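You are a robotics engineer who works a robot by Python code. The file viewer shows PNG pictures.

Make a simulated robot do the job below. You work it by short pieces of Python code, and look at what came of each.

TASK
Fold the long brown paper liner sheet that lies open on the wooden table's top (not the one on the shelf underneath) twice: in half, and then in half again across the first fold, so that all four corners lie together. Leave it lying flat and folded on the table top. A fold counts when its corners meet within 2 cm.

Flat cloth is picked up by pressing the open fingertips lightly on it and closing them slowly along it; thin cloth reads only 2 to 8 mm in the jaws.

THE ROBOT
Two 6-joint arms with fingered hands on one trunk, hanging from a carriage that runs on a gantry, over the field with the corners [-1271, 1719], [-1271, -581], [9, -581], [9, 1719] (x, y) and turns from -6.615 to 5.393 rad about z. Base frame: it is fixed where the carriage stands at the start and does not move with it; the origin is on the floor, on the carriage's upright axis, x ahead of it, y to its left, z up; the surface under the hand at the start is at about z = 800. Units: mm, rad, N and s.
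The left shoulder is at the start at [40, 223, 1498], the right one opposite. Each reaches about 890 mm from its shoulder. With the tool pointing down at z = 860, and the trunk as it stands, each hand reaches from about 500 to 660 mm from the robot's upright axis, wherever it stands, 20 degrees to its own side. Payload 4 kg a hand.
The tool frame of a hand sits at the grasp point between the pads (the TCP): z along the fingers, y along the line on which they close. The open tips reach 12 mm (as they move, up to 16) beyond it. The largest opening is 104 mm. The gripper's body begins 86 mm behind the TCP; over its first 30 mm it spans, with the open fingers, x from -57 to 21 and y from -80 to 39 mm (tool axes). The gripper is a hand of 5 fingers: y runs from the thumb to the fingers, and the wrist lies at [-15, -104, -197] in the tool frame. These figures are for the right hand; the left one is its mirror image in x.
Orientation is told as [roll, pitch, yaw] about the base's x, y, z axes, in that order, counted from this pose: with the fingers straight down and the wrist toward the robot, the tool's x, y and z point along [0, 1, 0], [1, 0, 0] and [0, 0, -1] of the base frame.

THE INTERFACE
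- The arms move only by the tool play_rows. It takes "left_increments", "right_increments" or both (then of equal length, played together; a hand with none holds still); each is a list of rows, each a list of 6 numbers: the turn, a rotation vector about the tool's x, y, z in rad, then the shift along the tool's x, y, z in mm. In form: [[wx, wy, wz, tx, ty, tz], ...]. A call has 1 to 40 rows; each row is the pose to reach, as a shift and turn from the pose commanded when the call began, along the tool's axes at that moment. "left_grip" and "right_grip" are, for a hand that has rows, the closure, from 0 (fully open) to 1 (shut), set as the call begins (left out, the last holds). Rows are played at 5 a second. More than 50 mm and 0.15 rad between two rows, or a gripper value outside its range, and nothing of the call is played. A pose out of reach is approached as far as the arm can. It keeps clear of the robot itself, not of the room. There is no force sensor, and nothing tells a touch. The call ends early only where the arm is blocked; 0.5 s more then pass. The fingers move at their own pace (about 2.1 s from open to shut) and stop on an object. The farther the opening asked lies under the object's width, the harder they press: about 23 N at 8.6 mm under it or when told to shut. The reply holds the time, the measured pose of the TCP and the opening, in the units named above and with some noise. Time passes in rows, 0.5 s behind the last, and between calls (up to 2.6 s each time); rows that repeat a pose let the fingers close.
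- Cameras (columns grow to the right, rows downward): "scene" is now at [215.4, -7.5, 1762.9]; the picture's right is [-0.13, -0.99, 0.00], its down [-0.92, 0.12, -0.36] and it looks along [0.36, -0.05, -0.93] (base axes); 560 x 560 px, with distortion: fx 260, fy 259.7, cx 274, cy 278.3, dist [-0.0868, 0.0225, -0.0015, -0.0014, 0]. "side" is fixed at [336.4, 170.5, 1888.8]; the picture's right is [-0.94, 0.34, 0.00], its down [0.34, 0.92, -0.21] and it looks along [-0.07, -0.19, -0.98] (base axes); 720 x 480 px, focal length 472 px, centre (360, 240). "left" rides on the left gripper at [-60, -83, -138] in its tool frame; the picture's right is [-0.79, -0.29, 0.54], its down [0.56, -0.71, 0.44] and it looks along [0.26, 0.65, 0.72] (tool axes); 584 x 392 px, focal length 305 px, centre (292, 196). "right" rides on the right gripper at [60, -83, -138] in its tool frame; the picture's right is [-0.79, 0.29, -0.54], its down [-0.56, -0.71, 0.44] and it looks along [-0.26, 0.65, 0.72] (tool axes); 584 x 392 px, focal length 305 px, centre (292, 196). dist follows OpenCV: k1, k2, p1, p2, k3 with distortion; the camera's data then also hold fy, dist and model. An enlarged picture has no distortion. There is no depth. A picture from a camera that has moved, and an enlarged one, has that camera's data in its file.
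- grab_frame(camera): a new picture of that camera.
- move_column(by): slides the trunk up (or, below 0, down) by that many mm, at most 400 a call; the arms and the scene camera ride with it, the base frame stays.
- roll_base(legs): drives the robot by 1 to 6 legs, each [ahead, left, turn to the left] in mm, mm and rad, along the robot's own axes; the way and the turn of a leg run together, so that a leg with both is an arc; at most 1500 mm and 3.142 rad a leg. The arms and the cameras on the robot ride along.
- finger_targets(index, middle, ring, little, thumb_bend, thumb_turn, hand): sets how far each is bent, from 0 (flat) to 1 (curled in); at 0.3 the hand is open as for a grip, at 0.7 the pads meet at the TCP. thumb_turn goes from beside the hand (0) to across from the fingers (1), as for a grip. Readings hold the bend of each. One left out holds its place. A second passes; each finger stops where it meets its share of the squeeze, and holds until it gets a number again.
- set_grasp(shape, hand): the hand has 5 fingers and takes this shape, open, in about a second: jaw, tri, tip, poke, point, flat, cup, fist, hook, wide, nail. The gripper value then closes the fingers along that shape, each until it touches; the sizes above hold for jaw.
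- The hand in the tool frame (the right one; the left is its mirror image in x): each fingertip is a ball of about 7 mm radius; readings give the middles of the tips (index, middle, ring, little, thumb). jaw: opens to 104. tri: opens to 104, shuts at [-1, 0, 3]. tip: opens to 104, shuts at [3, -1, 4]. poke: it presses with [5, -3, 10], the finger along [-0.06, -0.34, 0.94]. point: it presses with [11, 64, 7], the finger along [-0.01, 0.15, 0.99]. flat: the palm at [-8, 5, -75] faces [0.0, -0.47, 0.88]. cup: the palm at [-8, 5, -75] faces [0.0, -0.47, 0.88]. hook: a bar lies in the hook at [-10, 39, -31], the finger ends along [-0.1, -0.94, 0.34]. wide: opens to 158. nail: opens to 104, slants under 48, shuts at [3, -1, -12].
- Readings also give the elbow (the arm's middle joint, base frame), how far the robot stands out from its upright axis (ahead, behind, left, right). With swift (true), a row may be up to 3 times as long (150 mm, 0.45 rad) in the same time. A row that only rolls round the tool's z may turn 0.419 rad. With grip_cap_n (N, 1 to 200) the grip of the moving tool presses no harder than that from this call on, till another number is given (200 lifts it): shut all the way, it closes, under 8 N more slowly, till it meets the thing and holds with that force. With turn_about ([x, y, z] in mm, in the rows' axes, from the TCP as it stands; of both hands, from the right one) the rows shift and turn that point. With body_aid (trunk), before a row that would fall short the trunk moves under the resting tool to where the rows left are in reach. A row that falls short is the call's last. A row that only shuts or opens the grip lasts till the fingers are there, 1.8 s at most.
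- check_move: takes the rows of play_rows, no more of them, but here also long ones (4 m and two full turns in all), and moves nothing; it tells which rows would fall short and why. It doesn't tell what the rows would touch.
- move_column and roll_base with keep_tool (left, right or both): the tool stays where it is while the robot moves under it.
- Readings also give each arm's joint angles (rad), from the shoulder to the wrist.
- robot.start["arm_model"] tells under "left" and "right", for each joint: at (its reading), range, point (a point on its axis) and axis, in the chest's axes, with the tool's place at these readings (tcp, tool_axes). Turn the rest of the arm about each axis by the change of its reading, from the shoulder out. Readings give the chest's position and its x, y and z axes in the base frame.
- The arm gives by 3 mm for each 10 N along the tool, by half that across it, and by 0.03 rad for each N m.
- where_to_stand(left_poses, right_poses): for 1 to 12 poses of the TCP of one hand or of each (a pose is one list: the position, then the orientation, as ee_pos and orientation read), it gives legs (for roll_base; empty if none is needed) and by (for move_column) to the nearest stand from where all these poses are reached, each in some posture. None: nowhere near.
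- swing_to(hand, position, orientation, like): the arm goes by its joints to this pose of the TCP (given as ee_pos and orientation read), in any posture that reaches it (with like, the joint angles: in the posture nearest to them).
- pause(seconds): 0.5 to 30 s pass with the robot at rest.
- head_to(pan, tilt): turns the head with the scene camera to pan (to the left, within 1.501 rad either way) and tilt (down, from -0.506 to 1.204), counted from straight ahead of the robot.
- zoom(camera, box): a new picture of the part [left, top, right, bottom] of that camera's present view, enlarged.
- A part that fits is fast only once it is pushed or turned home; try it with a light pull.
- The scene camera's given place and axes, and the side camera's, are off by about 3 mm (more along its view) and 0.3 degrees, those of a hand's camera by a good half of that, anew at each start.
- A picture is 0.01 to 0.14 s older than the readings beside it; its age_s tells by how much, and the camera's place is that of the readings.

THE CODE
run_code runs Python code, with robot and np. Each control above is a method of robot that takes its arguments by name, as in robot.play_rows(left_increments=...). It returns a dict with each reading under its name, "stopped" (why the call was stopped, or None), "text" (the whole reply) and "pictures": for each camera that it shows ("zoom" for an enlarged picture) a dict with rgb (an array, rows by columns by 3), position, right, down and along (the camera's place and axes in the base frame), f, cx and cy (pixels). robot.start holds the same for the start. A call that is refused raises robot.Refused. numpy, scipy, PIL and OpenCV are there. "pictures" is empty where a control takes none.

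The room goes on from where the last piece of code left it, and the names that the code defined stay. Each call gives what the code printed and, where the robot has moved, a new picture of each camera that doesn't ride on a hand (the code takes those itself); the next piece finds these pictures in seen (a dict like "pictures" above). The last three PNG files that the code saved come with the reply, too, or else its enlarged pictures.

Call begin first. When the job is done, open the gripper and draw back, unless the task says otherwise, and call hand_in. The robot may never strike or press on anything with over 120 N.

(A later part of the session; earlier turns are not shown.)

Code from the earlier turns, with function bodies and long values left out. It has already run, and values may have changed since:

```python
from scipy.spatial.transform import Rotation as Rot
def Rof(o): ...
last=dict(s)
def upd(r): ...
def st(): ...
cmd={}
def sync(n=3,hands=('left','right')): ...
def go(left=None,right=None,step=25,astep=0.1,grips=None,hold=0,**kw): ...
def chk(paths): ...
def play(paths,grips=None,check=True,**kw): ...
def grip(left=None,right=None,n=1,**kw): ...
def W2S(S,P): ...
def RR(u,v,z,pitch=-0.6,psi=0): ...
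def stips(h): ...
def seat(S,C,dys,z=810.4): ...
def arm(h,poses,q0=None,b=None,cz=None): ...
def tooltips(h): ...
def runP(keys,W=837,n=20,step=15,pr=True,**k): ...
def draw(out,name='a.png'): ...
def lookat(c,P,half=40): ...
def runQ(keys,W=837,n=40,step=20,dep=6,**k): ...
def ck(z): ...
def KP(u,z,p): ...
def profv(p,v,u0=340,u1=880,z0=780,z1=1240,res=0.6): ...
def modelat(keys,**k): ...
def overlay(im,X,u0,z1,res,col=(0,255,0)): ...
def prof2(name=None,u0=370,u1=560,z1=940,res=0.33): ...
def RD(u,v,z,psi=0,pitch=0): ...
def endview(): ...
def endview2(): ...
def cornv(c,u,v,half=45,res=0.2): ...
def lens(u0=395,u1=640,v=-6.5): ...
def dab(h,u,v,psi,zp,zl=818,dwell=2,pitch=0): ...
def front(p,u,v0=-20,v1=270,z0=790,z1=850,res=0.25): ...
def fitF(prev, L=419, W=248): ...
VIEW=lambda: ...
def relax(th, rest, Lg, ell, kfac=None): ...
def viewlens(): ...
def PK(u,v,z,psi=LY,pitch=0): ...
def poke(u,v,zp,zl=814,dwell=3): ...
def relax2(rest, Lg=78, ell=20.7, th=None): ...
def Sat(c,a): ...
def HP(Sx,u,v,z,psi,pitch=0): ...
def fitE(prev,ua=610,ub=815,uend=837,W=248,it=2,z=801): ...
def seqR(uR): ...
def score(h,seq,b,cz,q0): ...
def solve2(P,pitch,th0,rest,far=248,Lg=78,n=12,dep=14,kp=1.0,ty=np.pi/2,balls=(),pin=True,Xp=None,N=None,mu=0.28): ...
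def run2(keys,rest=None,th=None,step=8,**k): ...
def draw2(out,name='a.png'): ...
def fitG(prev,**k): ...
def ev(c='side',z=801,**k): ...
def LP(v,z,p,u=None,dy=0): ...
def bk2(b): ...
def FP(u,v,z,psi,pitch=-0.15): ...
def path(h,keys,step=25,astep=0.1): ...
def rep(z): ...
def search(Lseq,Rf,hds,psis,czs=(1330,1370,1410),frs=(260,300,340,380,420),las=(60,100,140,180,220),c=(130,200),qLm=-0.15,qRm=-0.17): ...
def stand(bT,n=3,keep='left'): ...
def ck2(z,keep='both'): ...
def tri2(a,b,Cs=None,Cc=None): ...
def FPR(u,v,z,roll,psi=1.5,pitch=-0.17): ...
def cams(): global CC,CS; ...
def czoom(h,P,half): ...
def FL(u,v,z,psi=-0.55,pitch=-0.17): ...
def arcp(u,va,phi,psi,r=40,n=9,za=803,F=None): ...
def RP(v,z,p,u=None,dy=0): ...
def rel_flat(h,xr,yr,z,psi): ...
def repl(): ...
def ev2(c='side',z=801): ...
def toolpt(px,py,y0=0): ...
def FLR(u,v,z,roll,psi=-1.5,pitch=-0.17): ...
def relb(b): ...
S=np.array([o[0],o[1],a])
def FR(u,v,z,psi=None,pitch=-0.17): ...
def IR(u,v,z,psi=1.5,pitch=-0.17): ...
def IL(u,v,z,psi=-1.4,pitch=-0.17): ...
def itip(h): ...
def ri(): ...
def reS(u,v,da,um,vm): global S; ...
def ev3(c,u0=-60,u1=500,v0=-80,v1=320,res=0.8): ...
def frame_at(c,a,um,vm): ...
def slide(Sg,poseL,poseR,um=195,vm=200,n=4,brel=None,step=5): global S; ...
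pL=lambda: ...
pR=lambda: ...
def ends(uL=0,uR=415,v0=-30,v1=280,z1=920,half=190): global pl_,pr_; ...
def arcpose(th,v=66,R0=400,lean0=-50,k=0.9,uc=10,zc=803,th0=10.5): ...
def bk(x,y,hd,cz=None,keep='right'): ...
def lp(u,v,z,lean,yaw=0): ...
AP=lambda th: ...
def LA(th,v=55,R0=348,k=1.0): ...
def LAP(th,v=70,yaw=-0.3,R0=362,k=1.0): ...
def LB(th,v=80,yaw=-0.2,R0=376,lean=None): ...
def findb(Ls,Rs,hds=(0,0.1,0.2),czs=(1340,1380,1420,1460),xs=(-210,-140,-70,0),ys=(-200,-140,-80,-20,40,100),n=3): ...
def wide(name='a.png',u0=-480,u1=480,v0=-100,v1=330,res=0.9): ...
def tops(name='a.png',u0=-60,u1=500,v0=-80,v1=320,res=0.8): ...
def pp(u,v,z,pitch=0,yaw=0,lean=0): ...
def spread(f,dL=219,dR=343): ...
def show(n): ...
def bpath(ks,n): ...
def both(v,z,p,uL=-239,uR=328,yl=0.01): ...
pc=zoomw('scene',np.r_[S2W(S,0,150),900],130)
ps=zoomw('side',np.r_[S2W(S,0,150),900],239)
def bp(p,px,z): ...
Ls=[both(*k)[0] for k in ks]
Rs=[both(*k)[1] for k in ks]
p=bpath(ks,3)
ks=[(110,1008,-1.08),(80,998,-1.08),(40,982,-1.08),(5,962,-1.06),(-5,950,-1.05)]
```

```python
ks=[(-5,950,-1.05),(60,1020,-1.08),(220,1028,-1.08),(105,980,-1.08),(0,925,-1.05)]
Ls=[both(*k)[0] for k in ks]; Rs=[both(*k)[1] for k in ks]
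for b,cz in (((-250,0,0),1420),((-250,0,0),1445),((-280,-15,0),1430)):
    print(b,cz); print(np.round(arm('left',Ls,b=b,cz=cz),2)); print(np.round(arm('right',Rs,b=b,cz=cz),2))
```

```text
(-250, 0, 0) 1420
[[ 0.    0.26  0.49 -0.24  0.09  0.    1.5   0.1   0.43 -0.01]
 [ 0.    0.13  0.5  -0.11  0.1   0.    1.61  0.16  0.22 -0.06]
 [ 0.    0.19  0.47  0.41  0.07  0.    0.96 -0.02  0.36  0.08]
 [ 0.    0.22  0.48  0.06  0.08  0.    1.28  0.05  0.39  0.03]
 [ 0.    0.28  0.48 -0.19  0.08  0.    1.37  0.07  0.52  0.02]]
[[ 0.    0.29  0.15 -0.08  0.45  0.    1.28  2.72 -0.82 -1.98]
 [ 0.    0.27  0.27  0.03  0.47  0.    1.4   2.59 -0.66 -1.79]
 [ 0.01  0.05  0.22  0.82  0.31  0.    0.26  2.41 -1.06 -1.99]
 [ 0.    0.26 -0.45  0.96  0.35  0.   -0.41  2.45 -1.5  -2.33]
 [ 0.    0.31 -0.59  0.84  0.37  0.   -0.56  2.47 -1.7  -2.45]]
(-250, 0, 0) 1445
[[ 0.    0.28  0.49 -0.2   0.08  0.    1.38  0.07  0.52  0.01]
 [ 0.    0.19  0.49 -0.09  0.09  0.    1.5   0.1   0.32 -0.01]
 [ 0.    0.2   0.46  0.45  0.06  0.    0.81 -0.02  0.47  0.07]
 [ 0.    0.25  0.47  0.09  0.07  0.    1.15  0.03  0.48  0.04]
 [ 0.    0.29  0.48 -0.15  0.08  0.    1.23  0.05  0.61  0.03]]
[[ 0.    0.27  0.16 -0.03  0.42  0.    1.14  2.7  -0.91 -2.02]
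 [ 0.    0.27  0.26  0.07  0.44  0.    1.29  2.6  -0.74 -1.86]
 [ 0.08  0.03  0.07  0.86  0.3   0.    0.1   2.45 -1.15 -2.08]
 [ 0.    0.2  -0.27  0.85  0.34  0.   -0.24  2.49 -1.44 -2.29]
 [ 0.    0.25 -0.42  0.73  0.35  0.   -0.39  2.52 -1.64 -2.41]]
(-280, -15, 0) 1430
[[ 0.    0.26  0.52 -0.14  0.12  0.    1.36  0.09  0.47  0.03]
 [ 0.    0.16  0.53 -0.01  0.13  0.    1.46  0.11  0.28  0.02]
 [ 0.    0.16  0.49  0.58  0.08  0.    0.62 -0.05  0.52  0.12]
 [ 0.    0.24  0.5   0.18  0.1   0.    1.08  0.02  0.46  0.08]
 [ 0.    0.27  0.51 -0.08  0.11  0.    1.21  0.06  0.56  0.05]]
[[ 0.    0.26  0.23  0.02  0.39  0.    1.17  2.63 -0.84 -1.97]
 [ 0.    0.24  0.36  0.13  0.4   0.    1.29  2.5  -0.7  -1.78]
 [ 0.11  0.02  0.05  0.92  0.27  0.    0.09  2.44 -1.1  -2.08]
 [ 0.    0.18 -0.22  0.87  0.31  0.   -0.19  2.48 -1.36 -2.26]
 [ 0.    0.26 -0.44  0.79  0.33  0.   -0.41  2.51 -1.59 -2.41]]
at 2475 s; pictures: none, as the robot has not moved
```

```python
def both2(v,z,pL,pR,du=0): return RR(-239+du,v,z,pL,0.01),pp(328+du,v,z,pR,0,0.62)
ks=[(-5,950,-1.05,-1.05),(60,1020,-1.08,-1.0),(130,1028,-1.08,-1.0),(210,1028,-1.08,-1.0),(100,980,-1.08,-0.95),(0,925,-1.05,-0.88)]
Ls=[both2(*k)[0] for k in ks]; Rs=[both2(*k)[1] for k in ks]
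for b,cz in (((-200,0,0),1420),((-200,-20,0),1420)):
    print(b,cz); print(np.round(arm('left',Ls,b=b,cz=cz),2)); print(np.round(arm('right',Rs,b=b,cz=cz),2))
```

```text
(-200, 0, 0) 1420
[[ 0.    0.28  0.5  -0.38  0.1   0.    1.61  0.13  0.46 -0.03]
 [ 0.    0.11  0.52 -0.26  0.12  0.    1.76  0.25  0.23 -0.14]
 [ 0.    0.11  0.5  -0.05  0.1   0.    1.58  0.15  0.2  -0.06]
 [ 0.    0.16  0.48  0.19  0.08  0.    1.27  0.03  0.26  0.05]
 [ 0.    0.22  0.49 -0.11  0.09  0.    1.46  0.09  0.37 -0.  ]
 [ 0.    0.3   0.49 -0.32  0.09  0.    1.48  0.1   0.54 -0.  ]]
[[ 0.    0.33  0.03 -0.22  0.5   0.    1.39  2.83 -0.82 -2.06]
 [ 0.    0.23  0.23 -0.14  0.56  0.    1.61  2.63 -0.54 -1.74]
 [ 0.    0.2   0.49  0.07  0.47  0.    1.47  2.37 -0.56 -1.54]
 [ 0.    0.19  0.61  0.35  0.37  0.    1.14  2.25 -0.68 -1.55]
 [ 0.    0.22  0.42  0.01  0.45  0.    1.4   2.44 -0.62 -1.64]
 [ 0.    0.28  0.22 -0.22  0.49  0.    1.44  2.65 -0.66 -1.84]]
(-200, -20, 0) 1420
[[ 0.    0.25  0.56 -0.37  0.15  0.    1.6   0.19  0.47 -0.03]
 [ 0.    0.09  0.58 -0.26  0.18  0.    1.76  0.37  0.23 -0.19]
 [ 0.    0.11  0.55 -0.05  0.15  0.    1.57  0.2   0.21 -0.05]
 [ 0.    0.17  0.52  0.2   0.12  0.    1.24  0.02  0.28  0.1 ]
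 [ 0.    0.21  0.54 -0.1   0.14  0.    1.45  0.12  0.38  0.02]
 [ 0.    0.28  0.54 -0.32  0.14  0.    1.46  0.13  0.55  0.01]]
[[ 0.    0.33  0.07 -0.23  0.46  0.    1.42  2.79 -0.79 -2.06]
 [ 0.    0.2   0.31 -0.15  0.51  0.    1.65  2.55 -0.5  -1.7 ]
 [ 0.    0.18  0.57  0.06  0.42  0.    1.51  2.29 -0.53 -1.51]
 [ 0.    0.18  0.66  0.33  0.34  0.    1.18  2.21 -0.64 -1.53]
 [ 0.    0.2   0.48  0.    0.41  0.    1.44  2.38 -0.58 -1.62]
 [ 0.    0.26  0.27 -0.23  0.45  0.    1.48  2.59 -0.63 -1.82]]
at 2475 s; pictures: none, as the robot has not moved
```

```python
def play2(ks,n=4,**kw):
    L=[];R=[]
    for a,b in zip(ks[:-1],ks[1:]):
        for i in range(1,n+1):
            k=np.array(a)+(np.array(b)-np.array(a))*i/n
            l,r=both2(*k); L.append(l); R.append(r)
    return play({'left':L,'right':R},**kw)
play2([(-5,950,-1.05,-1.05),(60,1020,-1.08,-1.0),(130,1030,-1.08,-1.0)],5)
bk(-200,-5,0,None,'both')
play2([(130,1030,-1.08,-1.0),(210,1032,-1.08,-1.0)],5)
st()
ks=[(105,985,-1.08,-0.95),(0,925,-1.05,-0.88),(0,925,-1.05,-0.88)]
sw={'left':[both2(*k)[0] for k in ks],'right':[both2(*k)[1] for k in ks]}
print(chk(sw))
```

```text
[-204.3, -8.3, -0.007] None [ 328.9  129.6 1030.8] [-237.4  130.3 1028.4]
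left [459.8, 311.4, 1032.9] [0.0, -1.076, 0.009] w 0.1 q [0.183, 0.098, 0.0, 1.295, 0.054, 0.241, 0.042]
right [462.3, -257.4, 1031.6] [0.624, -1.001, -0.003] w 0.0 q [0.349, 0.356, 0.0, 1.147, 2.227, -0.668, -1.532]
base [-204.3, -8.3, -0.007] chest [-200.5, -4.1, 1421.0] t 2483.8
[]
at 2484 s; pictures: scene, side
```

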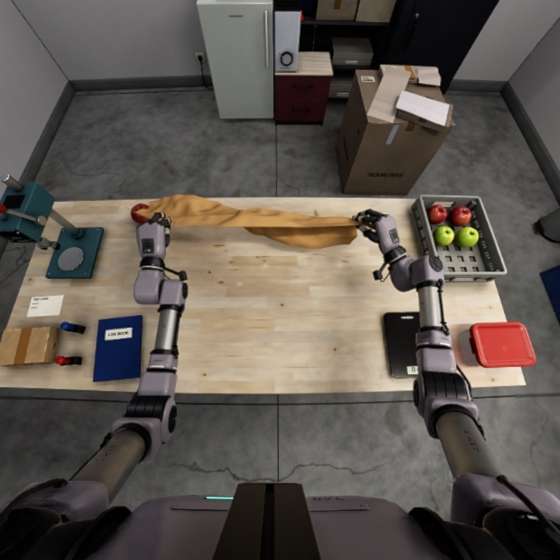

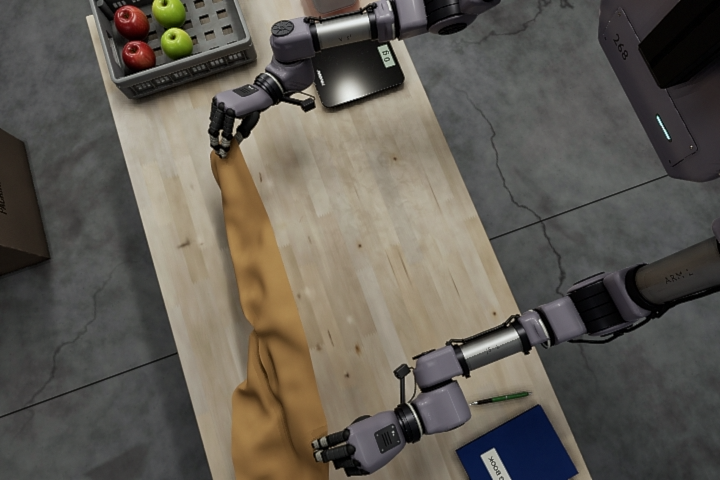

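```python
ks=[(85,980,-1.08,-0.97),(0,915,-1.05,-0.9),(0,915,-1.05,-0.9)]
sw={'left':[both2(*k)[0] for k in ks],'right':[both2(*k)[1] for k in ks]}
play(sw,swift=True); st(); wide()
```

```text
left [254.4, 310.2, 914.3] [0.002, -1.045, 0.009] w 0.1 q [-0.304, 0.103, 0.0, 1.41, 0.106, 0.585, 0.002]
right [252.2, -255.2, 917.6] [0.62, -0.898, -0.006] w 0.0 q [-0.202, 0.457, 0.0, 1.396, 2.639, -0.7, -1.873]
base [-204.3, -8.3, -0.007] chest [-200.5, -4.0, 1421.0] t 2486.7
at 2487 s; pictures: scene, side, a.png
```

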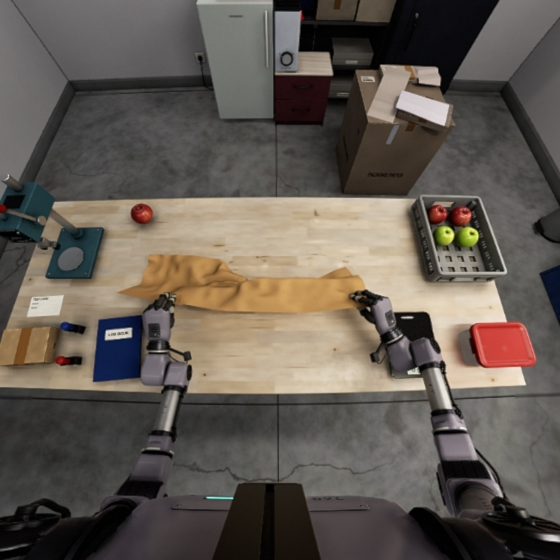

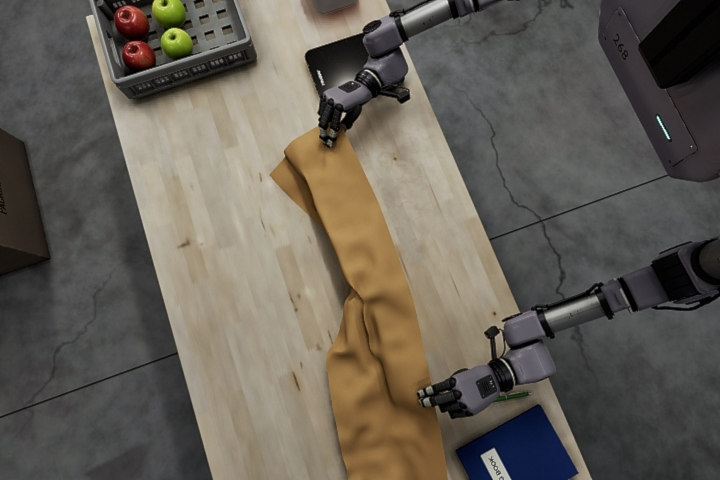

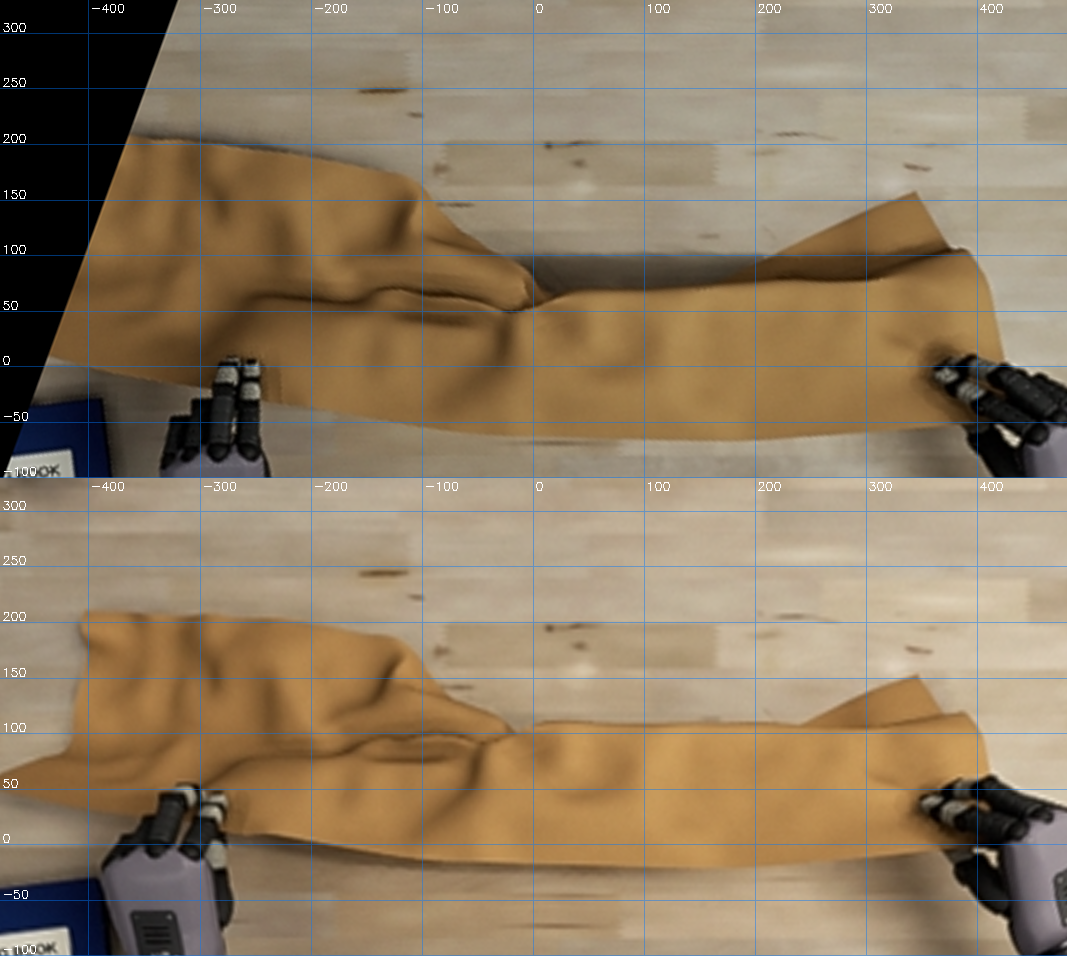

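```python
grip(left=0.5,n=3)
P,R=cmd['left']
go(left=(P-R[:,2]*65,R),step=15)
print(last['left_joint angles'])
wide()
```

```text
[-0.51, 0.122, 0.0, 1.682, 0.178, 0.522, -0.059]
at 2490 s; pictures: scene, side, a.png
```

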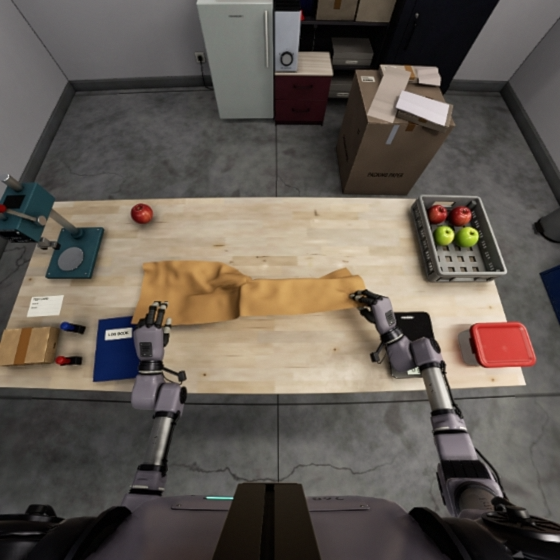

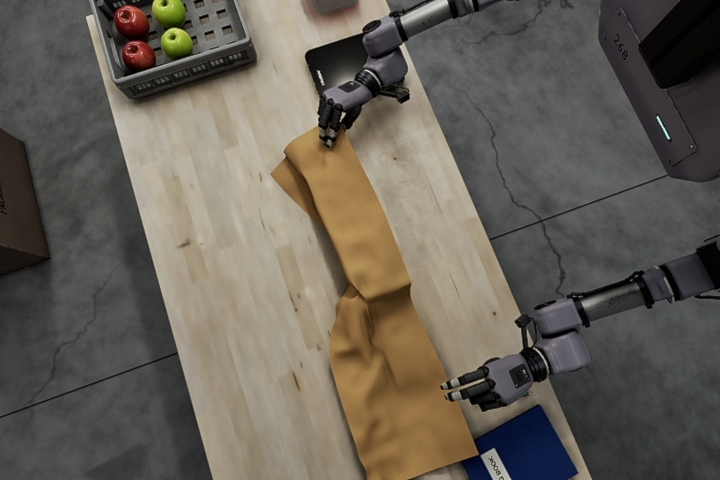

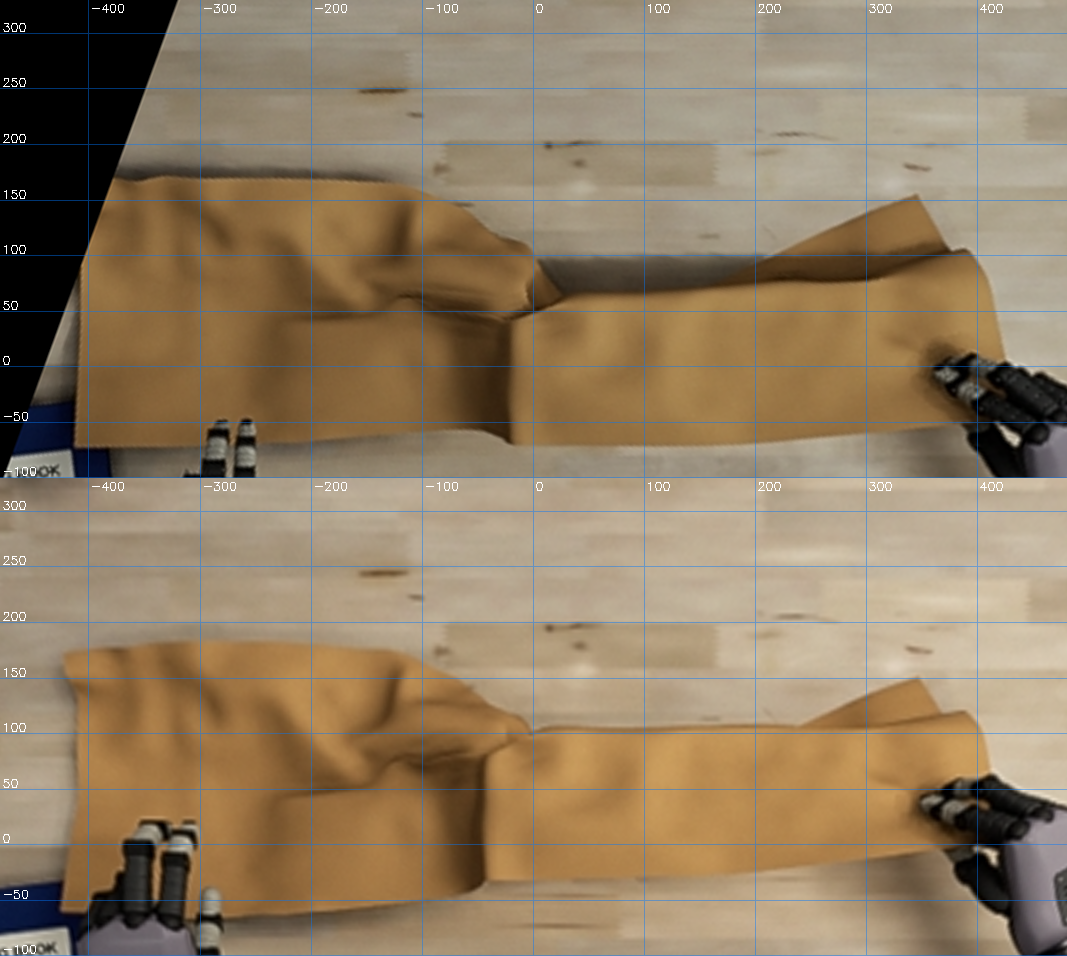

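```python
P,R=cmd['left']
go(left=(P+np.array([30,0,60]),R),step=20)
T=rel_flat('left',500,260,1020,-0.5)
print(np.round(T[0]))
def ori(R):
    return Rot.from_matrix(R@Rof([0,0,0]).T).as_euler('xyz').tolist()
q=arm('left',[T],q0=[0.4,0.1,0,1.3,0.3,-1.0,0])[0]; print(np.round(q,2))
r=upd(robot.swing_to(hand='left',position=T[0].tolist(),orientation=ori(T[1]),like=q[3:].tolist())); sync(hands=('left',))
st()
r=upd(robot.set_grasp(shape='flat',hand='left'))
for psi in (-1.0,-1.3,-1.6):
    print(psi)
    findb([FL(305,130,900,psi),FL(305,130,800,psi),FL(305,200,800,psi)],[pp(328,0,915,-0.9,0,0.62),pp(328,20,960,-0.65,0,0.62)],hds=(-0.3,-0.15,0,0.15),czs=(1380,1420),xs=(-280,-210,-140),ys=(-260,-200,-140,-80),n=3)
```

```text
[206. 288. 985.]
[ 0.    0.29  0.33 -0.31  0.53  0.    2.19  0.69 -0.99 -0.23]
left [205.9, 287.3, 984.0] [0.004, -0.171, -0.507] w 51.0 q [-0.321, 0.513, 0.0, 2.197, 0.67, -1.002, -0.234]
right [252.8, -255.8, 917.8] [0.623, -0.899, -0.005] w 0.0 q [-0.201, 0.457, 0.0, 1.396, 2.637, -0.7, -1.871]
base [-204.3, -8.3, -0.007] chest [-200.4, -4.0, 1421.0] t 2496.1
-1.0
(-0.11, -0.3, 1420, -210, -80, [0.0, 0.04, 0.17, -0.23, 0.41, 1093.56, -0.54], [0.0, 0.23, 0.28, -0.12, 1.38, 1075.55, -0.78])
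(-0.13, -0.3, 1380, -210, -80, [0.0, 0.23, 0.15, -0.25, 0.86, 1053.51, -0.73], [0.0, 0.24, 0.25, -0.15, 1.58, 1034.83, -0.79])
(-0.14, -0.15, 1380, -210, -140, [0.0, 0.18, 0.14, -0.26, 0.73, 1057.66, -0.77], [0.0, 0.2, 0.2, -0.2, 1.7, 1036.23, -0.65])
-1.3
(-0.05, -0.3, 1420, -140, -80, [0.0, 0.14, 0.24, -0.17, 0.67, 1086.04, -0.86], [0.0, 0.24, 0.33, -0.07, 1.56, 1077.18, -0.78])
(-0.07, -0.3, 1380, -140, -80, [0.0, 0.27, 0.21, -0.19, 0.99, 1046.11, -1.0], [0.0, 0.24, 0.3, -0.1, 1.75, 1038.89, -0.78])
(-0.07, -0.15, 1380, -140, -140, [0.0, 0.21, 0.21, -0.19, 0.85, 1050.13, -1.05], [0.0, 0.2, 0.21, -0.19, 1.84, 1048.23, -0.65])
-1.6
Traceback (most recent call last):
  File "code350", line 13, in <module>
    findb([FL(305,130,900,psi),FL(305,130,800,psi),FL(305,200,800,psi)],[pp(328,0,915,-0.9,0,0.62),pp(328,20,960,-0.65,0,0.62)],hds=(-0.3,-0.15,0,0.15),czs=(1380,1420),xs=(-280,-210,-140),ys=(-260,-200,-140,-80),n=3)
    ~~~~~^^^^^^^^^^^^^^^^^^^^^^^^^^^^^^^^^^^^^^^^^^^^^^^^^^^^^^^^^^^^^^^^^^^^^^^^^^^^^^^^^^^^^^^^^^^^^^^^^^^^^^^^^^^^^^^^^^^^^^^^^^^^^^^^^^^^^^^^^^^^^^^^^^^^^^^^^^^^^^^^^^^^^^^^^^^^^^^^^^^^^^^^^^^^^^^^^^^^^^^^^^^^^^^
  File "code308", line 24, in findb
    return best[0]
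           ~~~~^^^
IndexError: list index out of range
at 2497 s; pictures: scene, side
```

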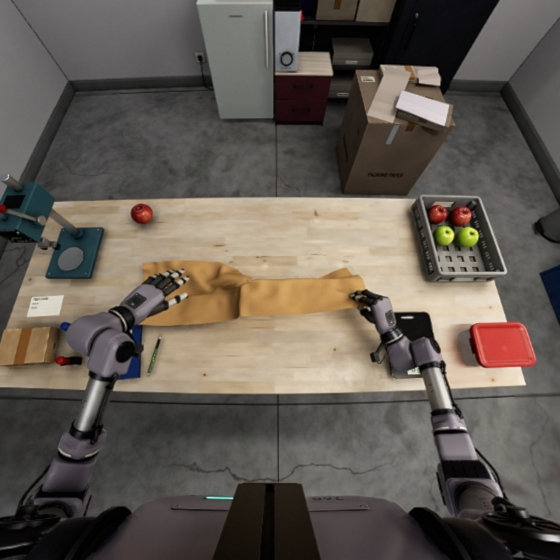

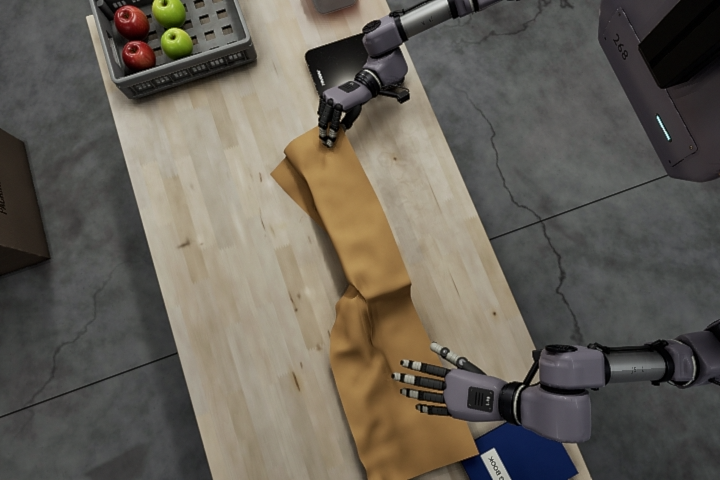

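```python
for psi in (-1.3,-1.55):
    print(psi)
    try: findb([FL(305,130,900,psi),FL(305,130,800,psi),FL(305,190,800,psi)],[pp(328,0,915,-0.9,0,0.62),pp(328,20,960,-0.65,0,0.62)],hds=(-0.6,-0.45,-0.3),czs=(1400,1440),xs=(-180,-120,-60),ys=(-100,-40,20,80),n=4)
    except Exception as e: print(e)
```

```text
-1.3
(-0.0, -0.6, 1440, -120, 20, [0.0, 0.22, 0.28, -0.12, 0.93, 1098.65, -0.71], [0.0, 0.24, 0.34, -0.06, 1.16, 1099.25, -1.08])
(-0.01, -0.6, 1440, -60, -40, [0.0, 0.3, 0.3, -0.1, 1.29, 1094.74, -0.76], [0.0, 0.29, 0.28, -0.13, 1.44, 1094.92, -1.09])
(-0.01, -0.45, 1440, -120, -40, [0.0, 0.22, 0.27, -0.13, 0.89, 1099.33, -0.8], [0.0, 0.26, 0.34, -0.06, 1.38, 1094.71, -0.93])
(-0.01, -0.3, 1440, -120, -100, [0.0, 0.18, 0.27, -0.13, 0.79, 1100.52, -0.87], [0.0, 0.24, 0.3, -0.1, 1.52, 1098.26, -0.79])
-1.55
(0.04, -0.6, 1400, -120, 20, [0.0, 0.23, 0.39, -0.01, 0.93, 1061.65, -0.98], [0.0, 0.29, 0.32, -0.08, 1.39, 1057.4, -1.08])
(0.03, -0.45, 1400, -120, -40, [0.0, 0.2, 0.36, -0.04, 0.85, 1063.83, -1.05], [0.0, 0.28, 0.31, -0.09, 1.59, 1055.21, -0.93])
(0.02, -0.6, 1440, -60, 20, [0.0, 0.24, 0.3, -0.1, 0.98, 1097.28, -0.9], [0.0, 0.28, 0.43, 0.03, 1.33, 1094.79, -1.08])
(0.01, -0.45, 1440, -60, -40, [0.0, 0.23, 0.29, -0.11, 0.93, 1097.88, -0.99], [0.0, 0.28, 0.42, 0.02, 1.51, 1099.95, -0.92])
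at 2497 s; pictures: none, as the robot has not moved
```

```python
grip(left=0.4,grip_cap_n=200)
stand((-120,-40,-0.45),n=3,keep='right')
ck2(1400,'both')
go(left=FL(290,140,960,-1.5),step=25)
go(left=FL(300,135,880,-1.5),step=20)
st(); print(stips('left')); tops(u0=-60,u1=500,v0=-100,v1=300)
```

```text
[-175.5, -17.0, -0.153] [-141.9   15.7  985.1] [328.   -2.  918.6] None
[-149.5, -26.3, -0.302] [-64.9  74.  986.2] [328.1  -2.2 918.1] None
[-122.8, -40.4, -0.455] [ 22.8 119.8 985.4] [329.   -1.4 918.5] None
col None 1401.8 [ 22.7 119.8 985.5] [328.7  -1.8 918.4]
left [372.0, -131.5, 845.1] [0.004, -0.171, -1.501] w 96.0 q [0.126, -0.028, 0.0, 1.538, 0.695, -1.264, -1.127]
right [250.2, -258.7, 918.4] [0.607, -0.908, 0.003] w 0.0 q [-0.14, 0.042, 0.0, 1.597, 1.782, -0.949, -1.401]
base [-122.8, -40.4, -0.455] chest [-120.8, -40.7, 1401.8] t 2524.9
[[293.0, 112.0, 887.0], [302.0, 137.0, 882.0], [291.0, 160.0, 885.0], [265.0, 184.0, 893.0], [251.0, 83.0, 901.0]]
at 2525 s; pictures: scene, side, a.png
```

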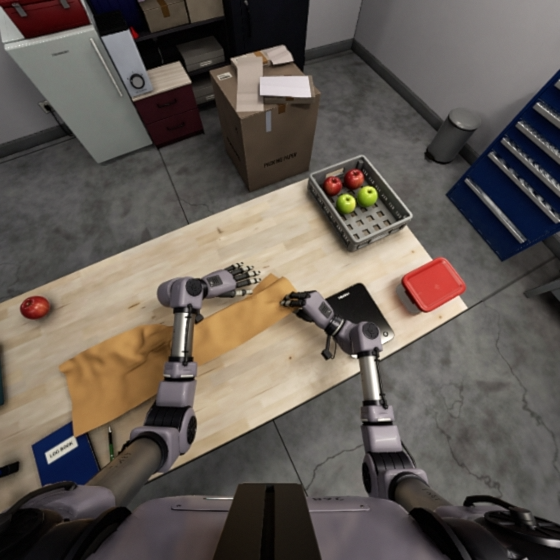

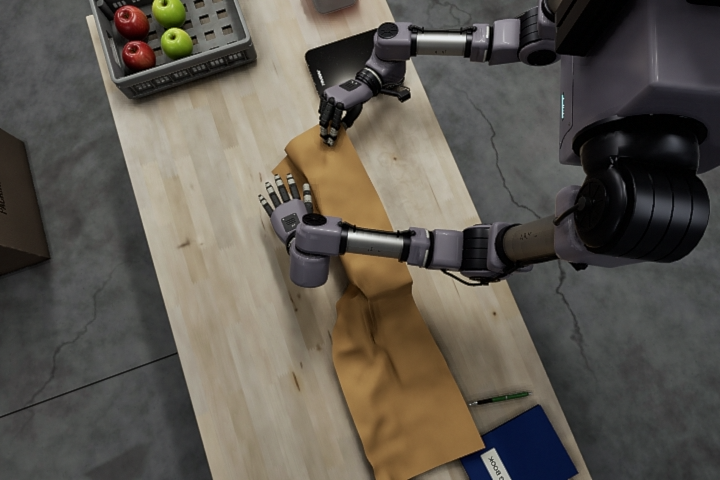

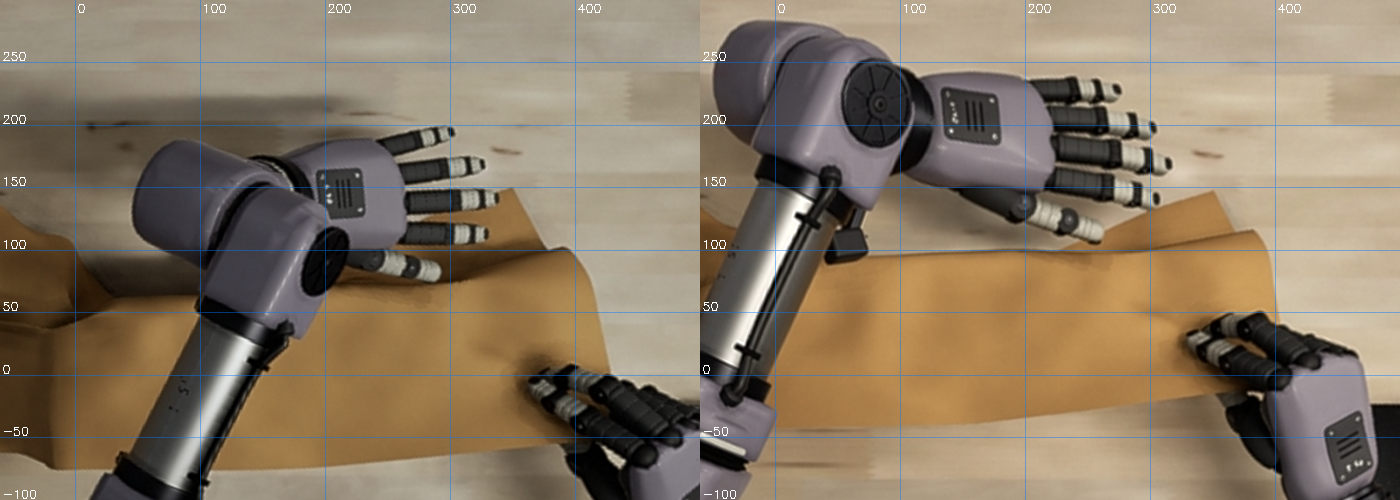

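```python
go(left=FL(326,124,850,-1.5),step=15)
go(left=FL(326,124,799,-1.5),step=10,hold=1); repl()
go(left=FL(335,170,799,-1.5),right=pp(328,0,925,-0.85,0,0.62),step=8)
repl(); print(stips('left')); wide()
```

```text
1.4 [[319.0, 100.0, 807.0], [329.0, 125.0, 805.0], [316.0, 148.0, 807.0], [290.0, 172.0, 814.0], [276.0, 71.0, 822.0]] [0.0, 0.0, 0.0, 0.0, 0.32, 0.01] [0.004, -0.181, -1.502]
2.2 [[326.0, 144.0, 809.0], [335.0, 170.0, 806.0], [325.0, 193.0, 808.0], [299.0, 217.0, 815.0], [285.0, 116.0, 823.0]] [0.0, 0.0, 0.0, 0.0, 0.7, 0.0] [0.006, -0.191, -1.507]
[[326.0, 144.0, 809.0], [335.0, 170.0, 806.0], [325.0, 193.0, 808.0], [299.0, 217.0, 815.0], [285.0, 116.0, 823.0]]
at 2531 s; pictures: scene, side, a.png
```

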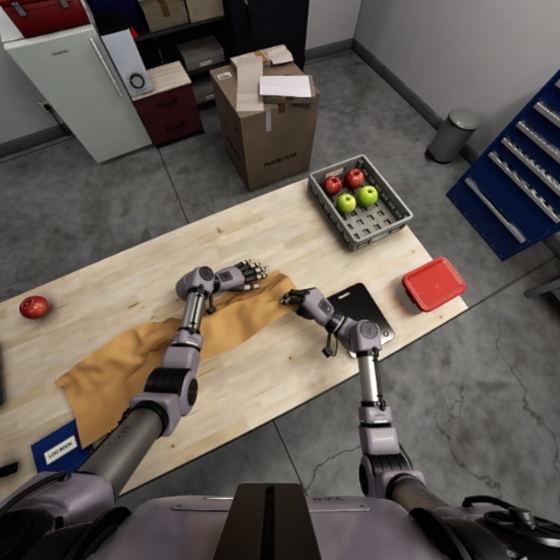

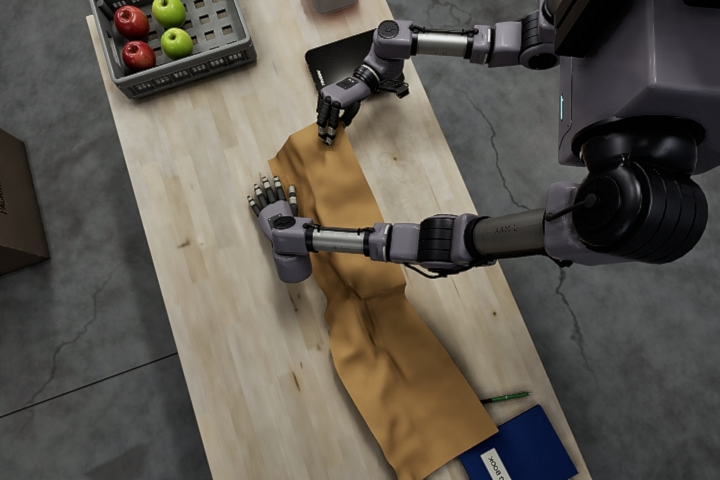

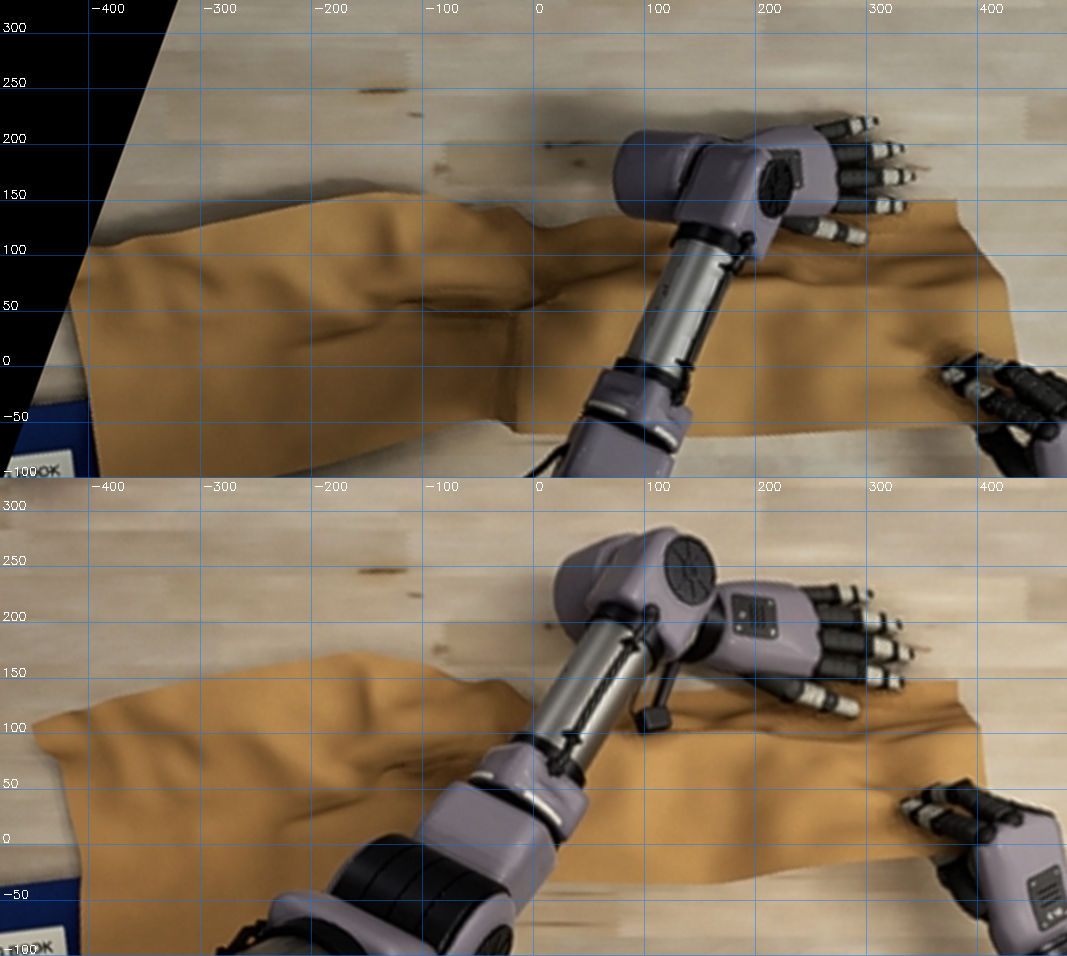

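```python
go(left=FL(335,175,850,-1.5),step=15)
go(left=FL(60,190,900,-1.3),step=25)
st(); wide(u0=-480,u1=480,v0=-160,v1=270)
```

```text
left [405.6, 101.7, 864.8] [0.004, -0.171, -1.3] w 0.3 q [-0.173, 0.641, 0.0, 1.712, 1.286, -0.965, -0.993]
right [251.5, -258.5, 925.1] [0.617, -0.847, 0.003] w 0.0 q [-0.152, 0.024, 0.0, 1.679, 1.655, -0.935, -1.25]
base [-122.8, -40.4, -0.455] chest [-121.3, -40.6, 1398.5] t 2535.1
at 2536 s; pictures: scene, side, a.png
```

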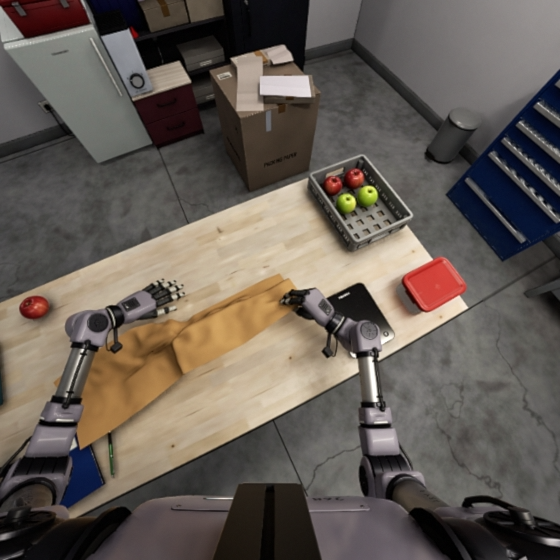

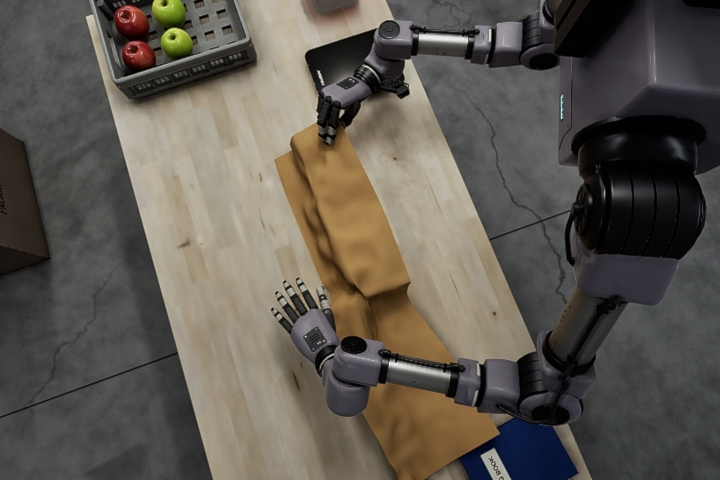

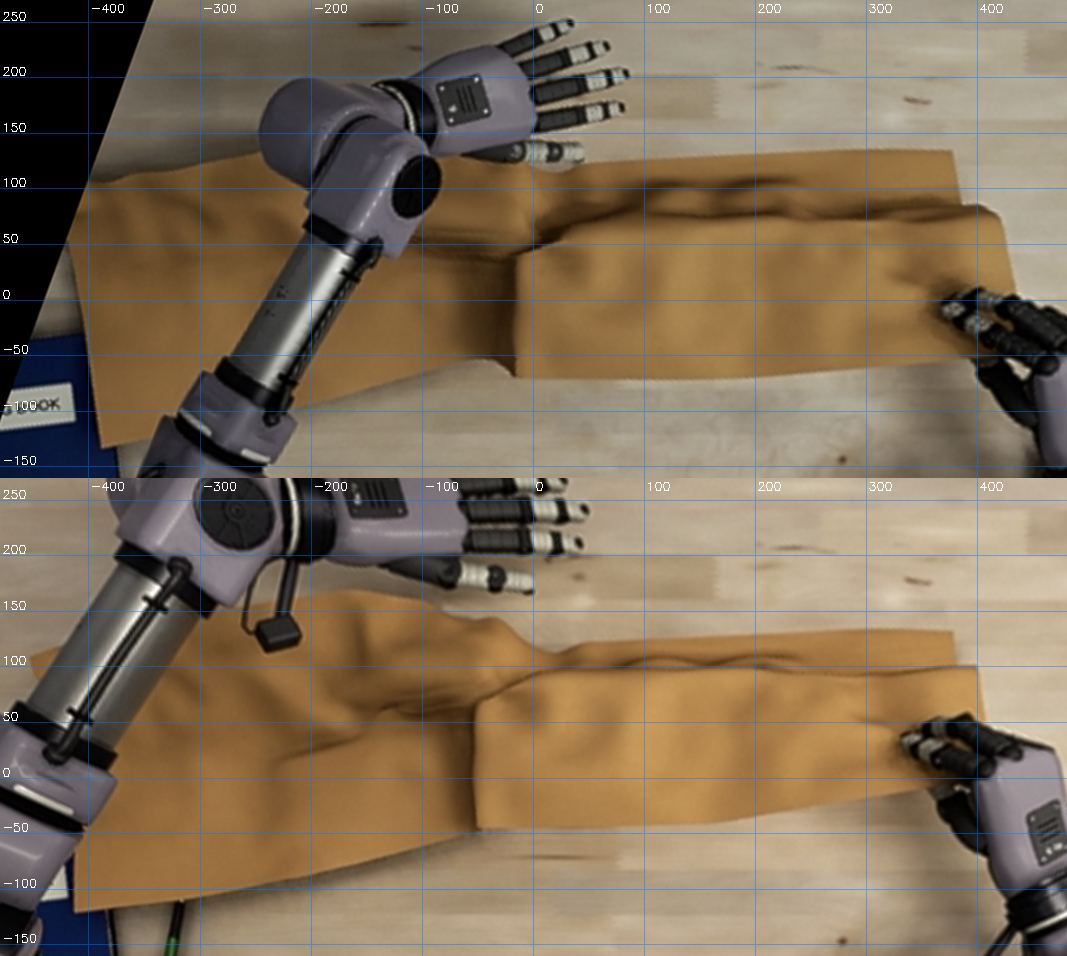

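```python
go(left=FL(-100,105,900,-1.15),step=25)
print(last['left_joint angles'])
go(left=FL(-100,105,830,-1.15),step=20)
go(left=FL(-100,105,801,-1.15),step=8,hold=1); repl()
go(left=FL(-105,195,801,-1.15),right=pp(328,55,920,-0.85,0,0.62),step=8); repl()
go(left=FL(-105,200,900,-1.15),step=20)
go(left=FL(60,260,940,-1.3),step=25)
st(); wide(u0=-480,u1=480,v0=-120,v1=310)
```

```text
[-0.829, 1.285, 0.0, 1.717, 2.606, -0.356, -1.813]
-0.3 [[-97.0, 81.0, 808.0], [-97.0, 109.0, 806.0], [-116.0, 126.0, 807.0], [-149.0, 139.0, 814.0], [-128.0, 40.0, 823.0]] [0.0, 0.0, 0.0, 0.0, 0.7, 0.0] [0.0, -0.179, -1.152]
1.6 [[-103.0, 168.0, 809.0], [-103.0, 195.0, 807.0], [-122.0, 213.0, 809.0], [-154.0, 227.0, 816.0], [-133.0, 127.0, 825.0]] [0.0, 0.0, 0.0, 0.0, 0.7, 0.0] [0.004, -0.188, -1.157]
left [476.5, 101.9, 904.5] [-0.004, -0.171, -1.298] w 0.0 q [0.052, 0.658, 0.0, 1.567, 1.314, -1.108, -0.988]
right [305.0, -257.9, 919.5] [0.616, -0.849, 0.002] w 0.0 q [-0.005, -0.04, 0.0, 1.511, 1.607, -0.937, -1.278]
base [-122.8, -40.4, -0.455] chest [-121.3, -40.5, 1398.5] t 2550.2
at 2551 s; pictures: scene, side, a.png
```

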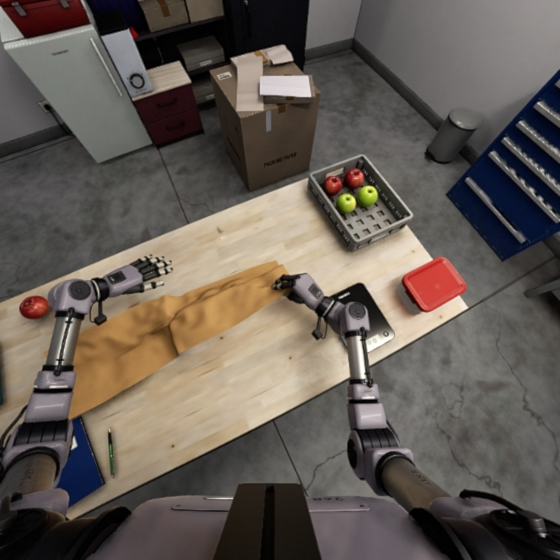

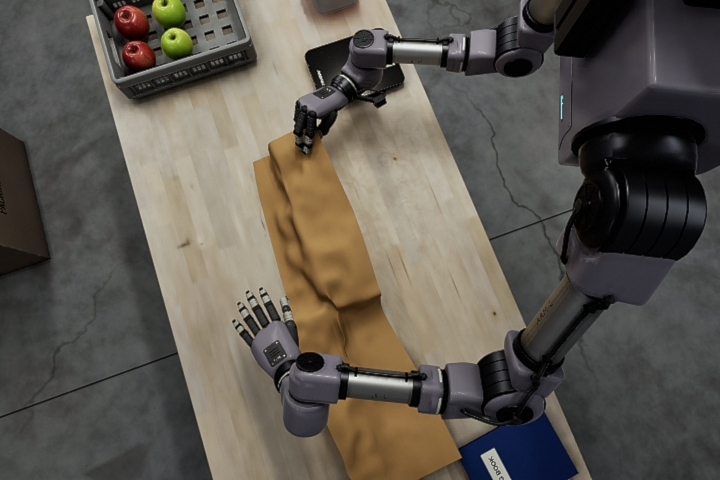

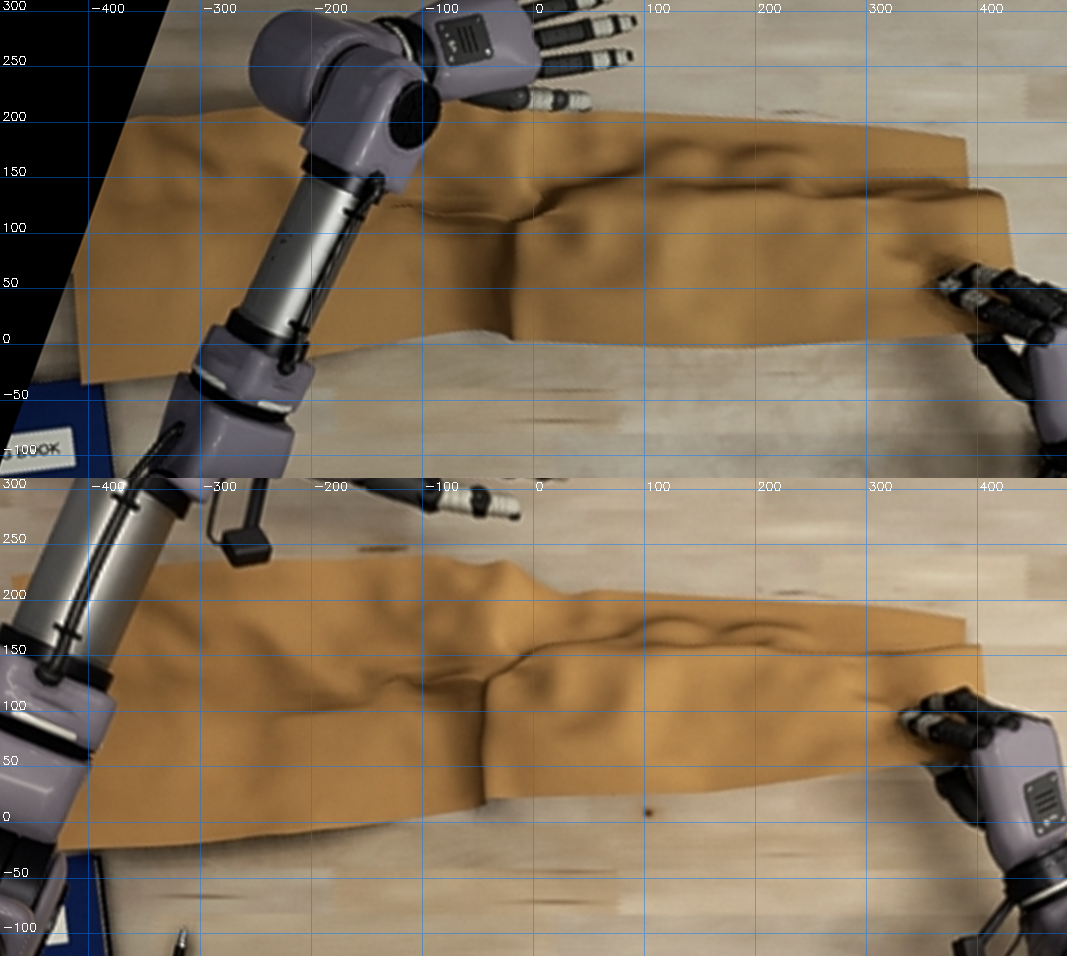

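```python
go(left=FL(300,185,900,-1.55),step=25)
go(left=FL(300,178,835,-1.55),step=15)
go(left=FL(300,177,798,-1.55),step=8,hold=1); repl()
go(left=FL(300,232,798,-1.55),right=pp(328,55,895,-0.8,0,0.62),step=6); repl()
st(); tops(u0=-60,u1=500,v0=-60,v1=340)
```

```text
1.8 [[292.0, 154.0, 807.0], [305.0, 180.0, 805.0], [293.0, 203.0, 807.0], [268.0, 228.0, 813.0], [251.0, 127.0, 821.0]] [0.0, 0.0, 0.0, 0.0, 0.7, 0.0] [0.003, -0.189, -1.548]
Traceback (most recent call last):
  File "code356", line 4, in <module>
    go(left=FL(300,232,798,-1.55),right=pp(328,55,895,-0.8,0,0.62),step=6); repl()
    ~~^^^^^^^^^^^^^^^^^^^^^^^^^^^^^^^^^^^^^^^^^^^^^^^^^^^^^^^^^^^^^^^^^^^^
  File "code7", line 39, in go
    return play({h:interp(cmd[h],t,n)+[t]*hold for h,t in T.items()},grips,**kw)
  File "code9", line 12, in play
    if bad: raise RuntimeError('would fall short: %s'%bad)
            ^^^^^^^^^^^^^^^^^^^^^^^^^^^^^^^^^^^^^^^^^^^^^^
RuntimeError: would fall short: [('left hand would fall short', 'row 9, 10 (row 9: the arm is stretched; short by 4.0 mm and 0.0 rad; the last pose is in reach with the trunk moved by -100.0 mm; with body_aid the robot looks for a place from which the rows are in reach)')]
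at 2558 s; pictures: scene, side
```

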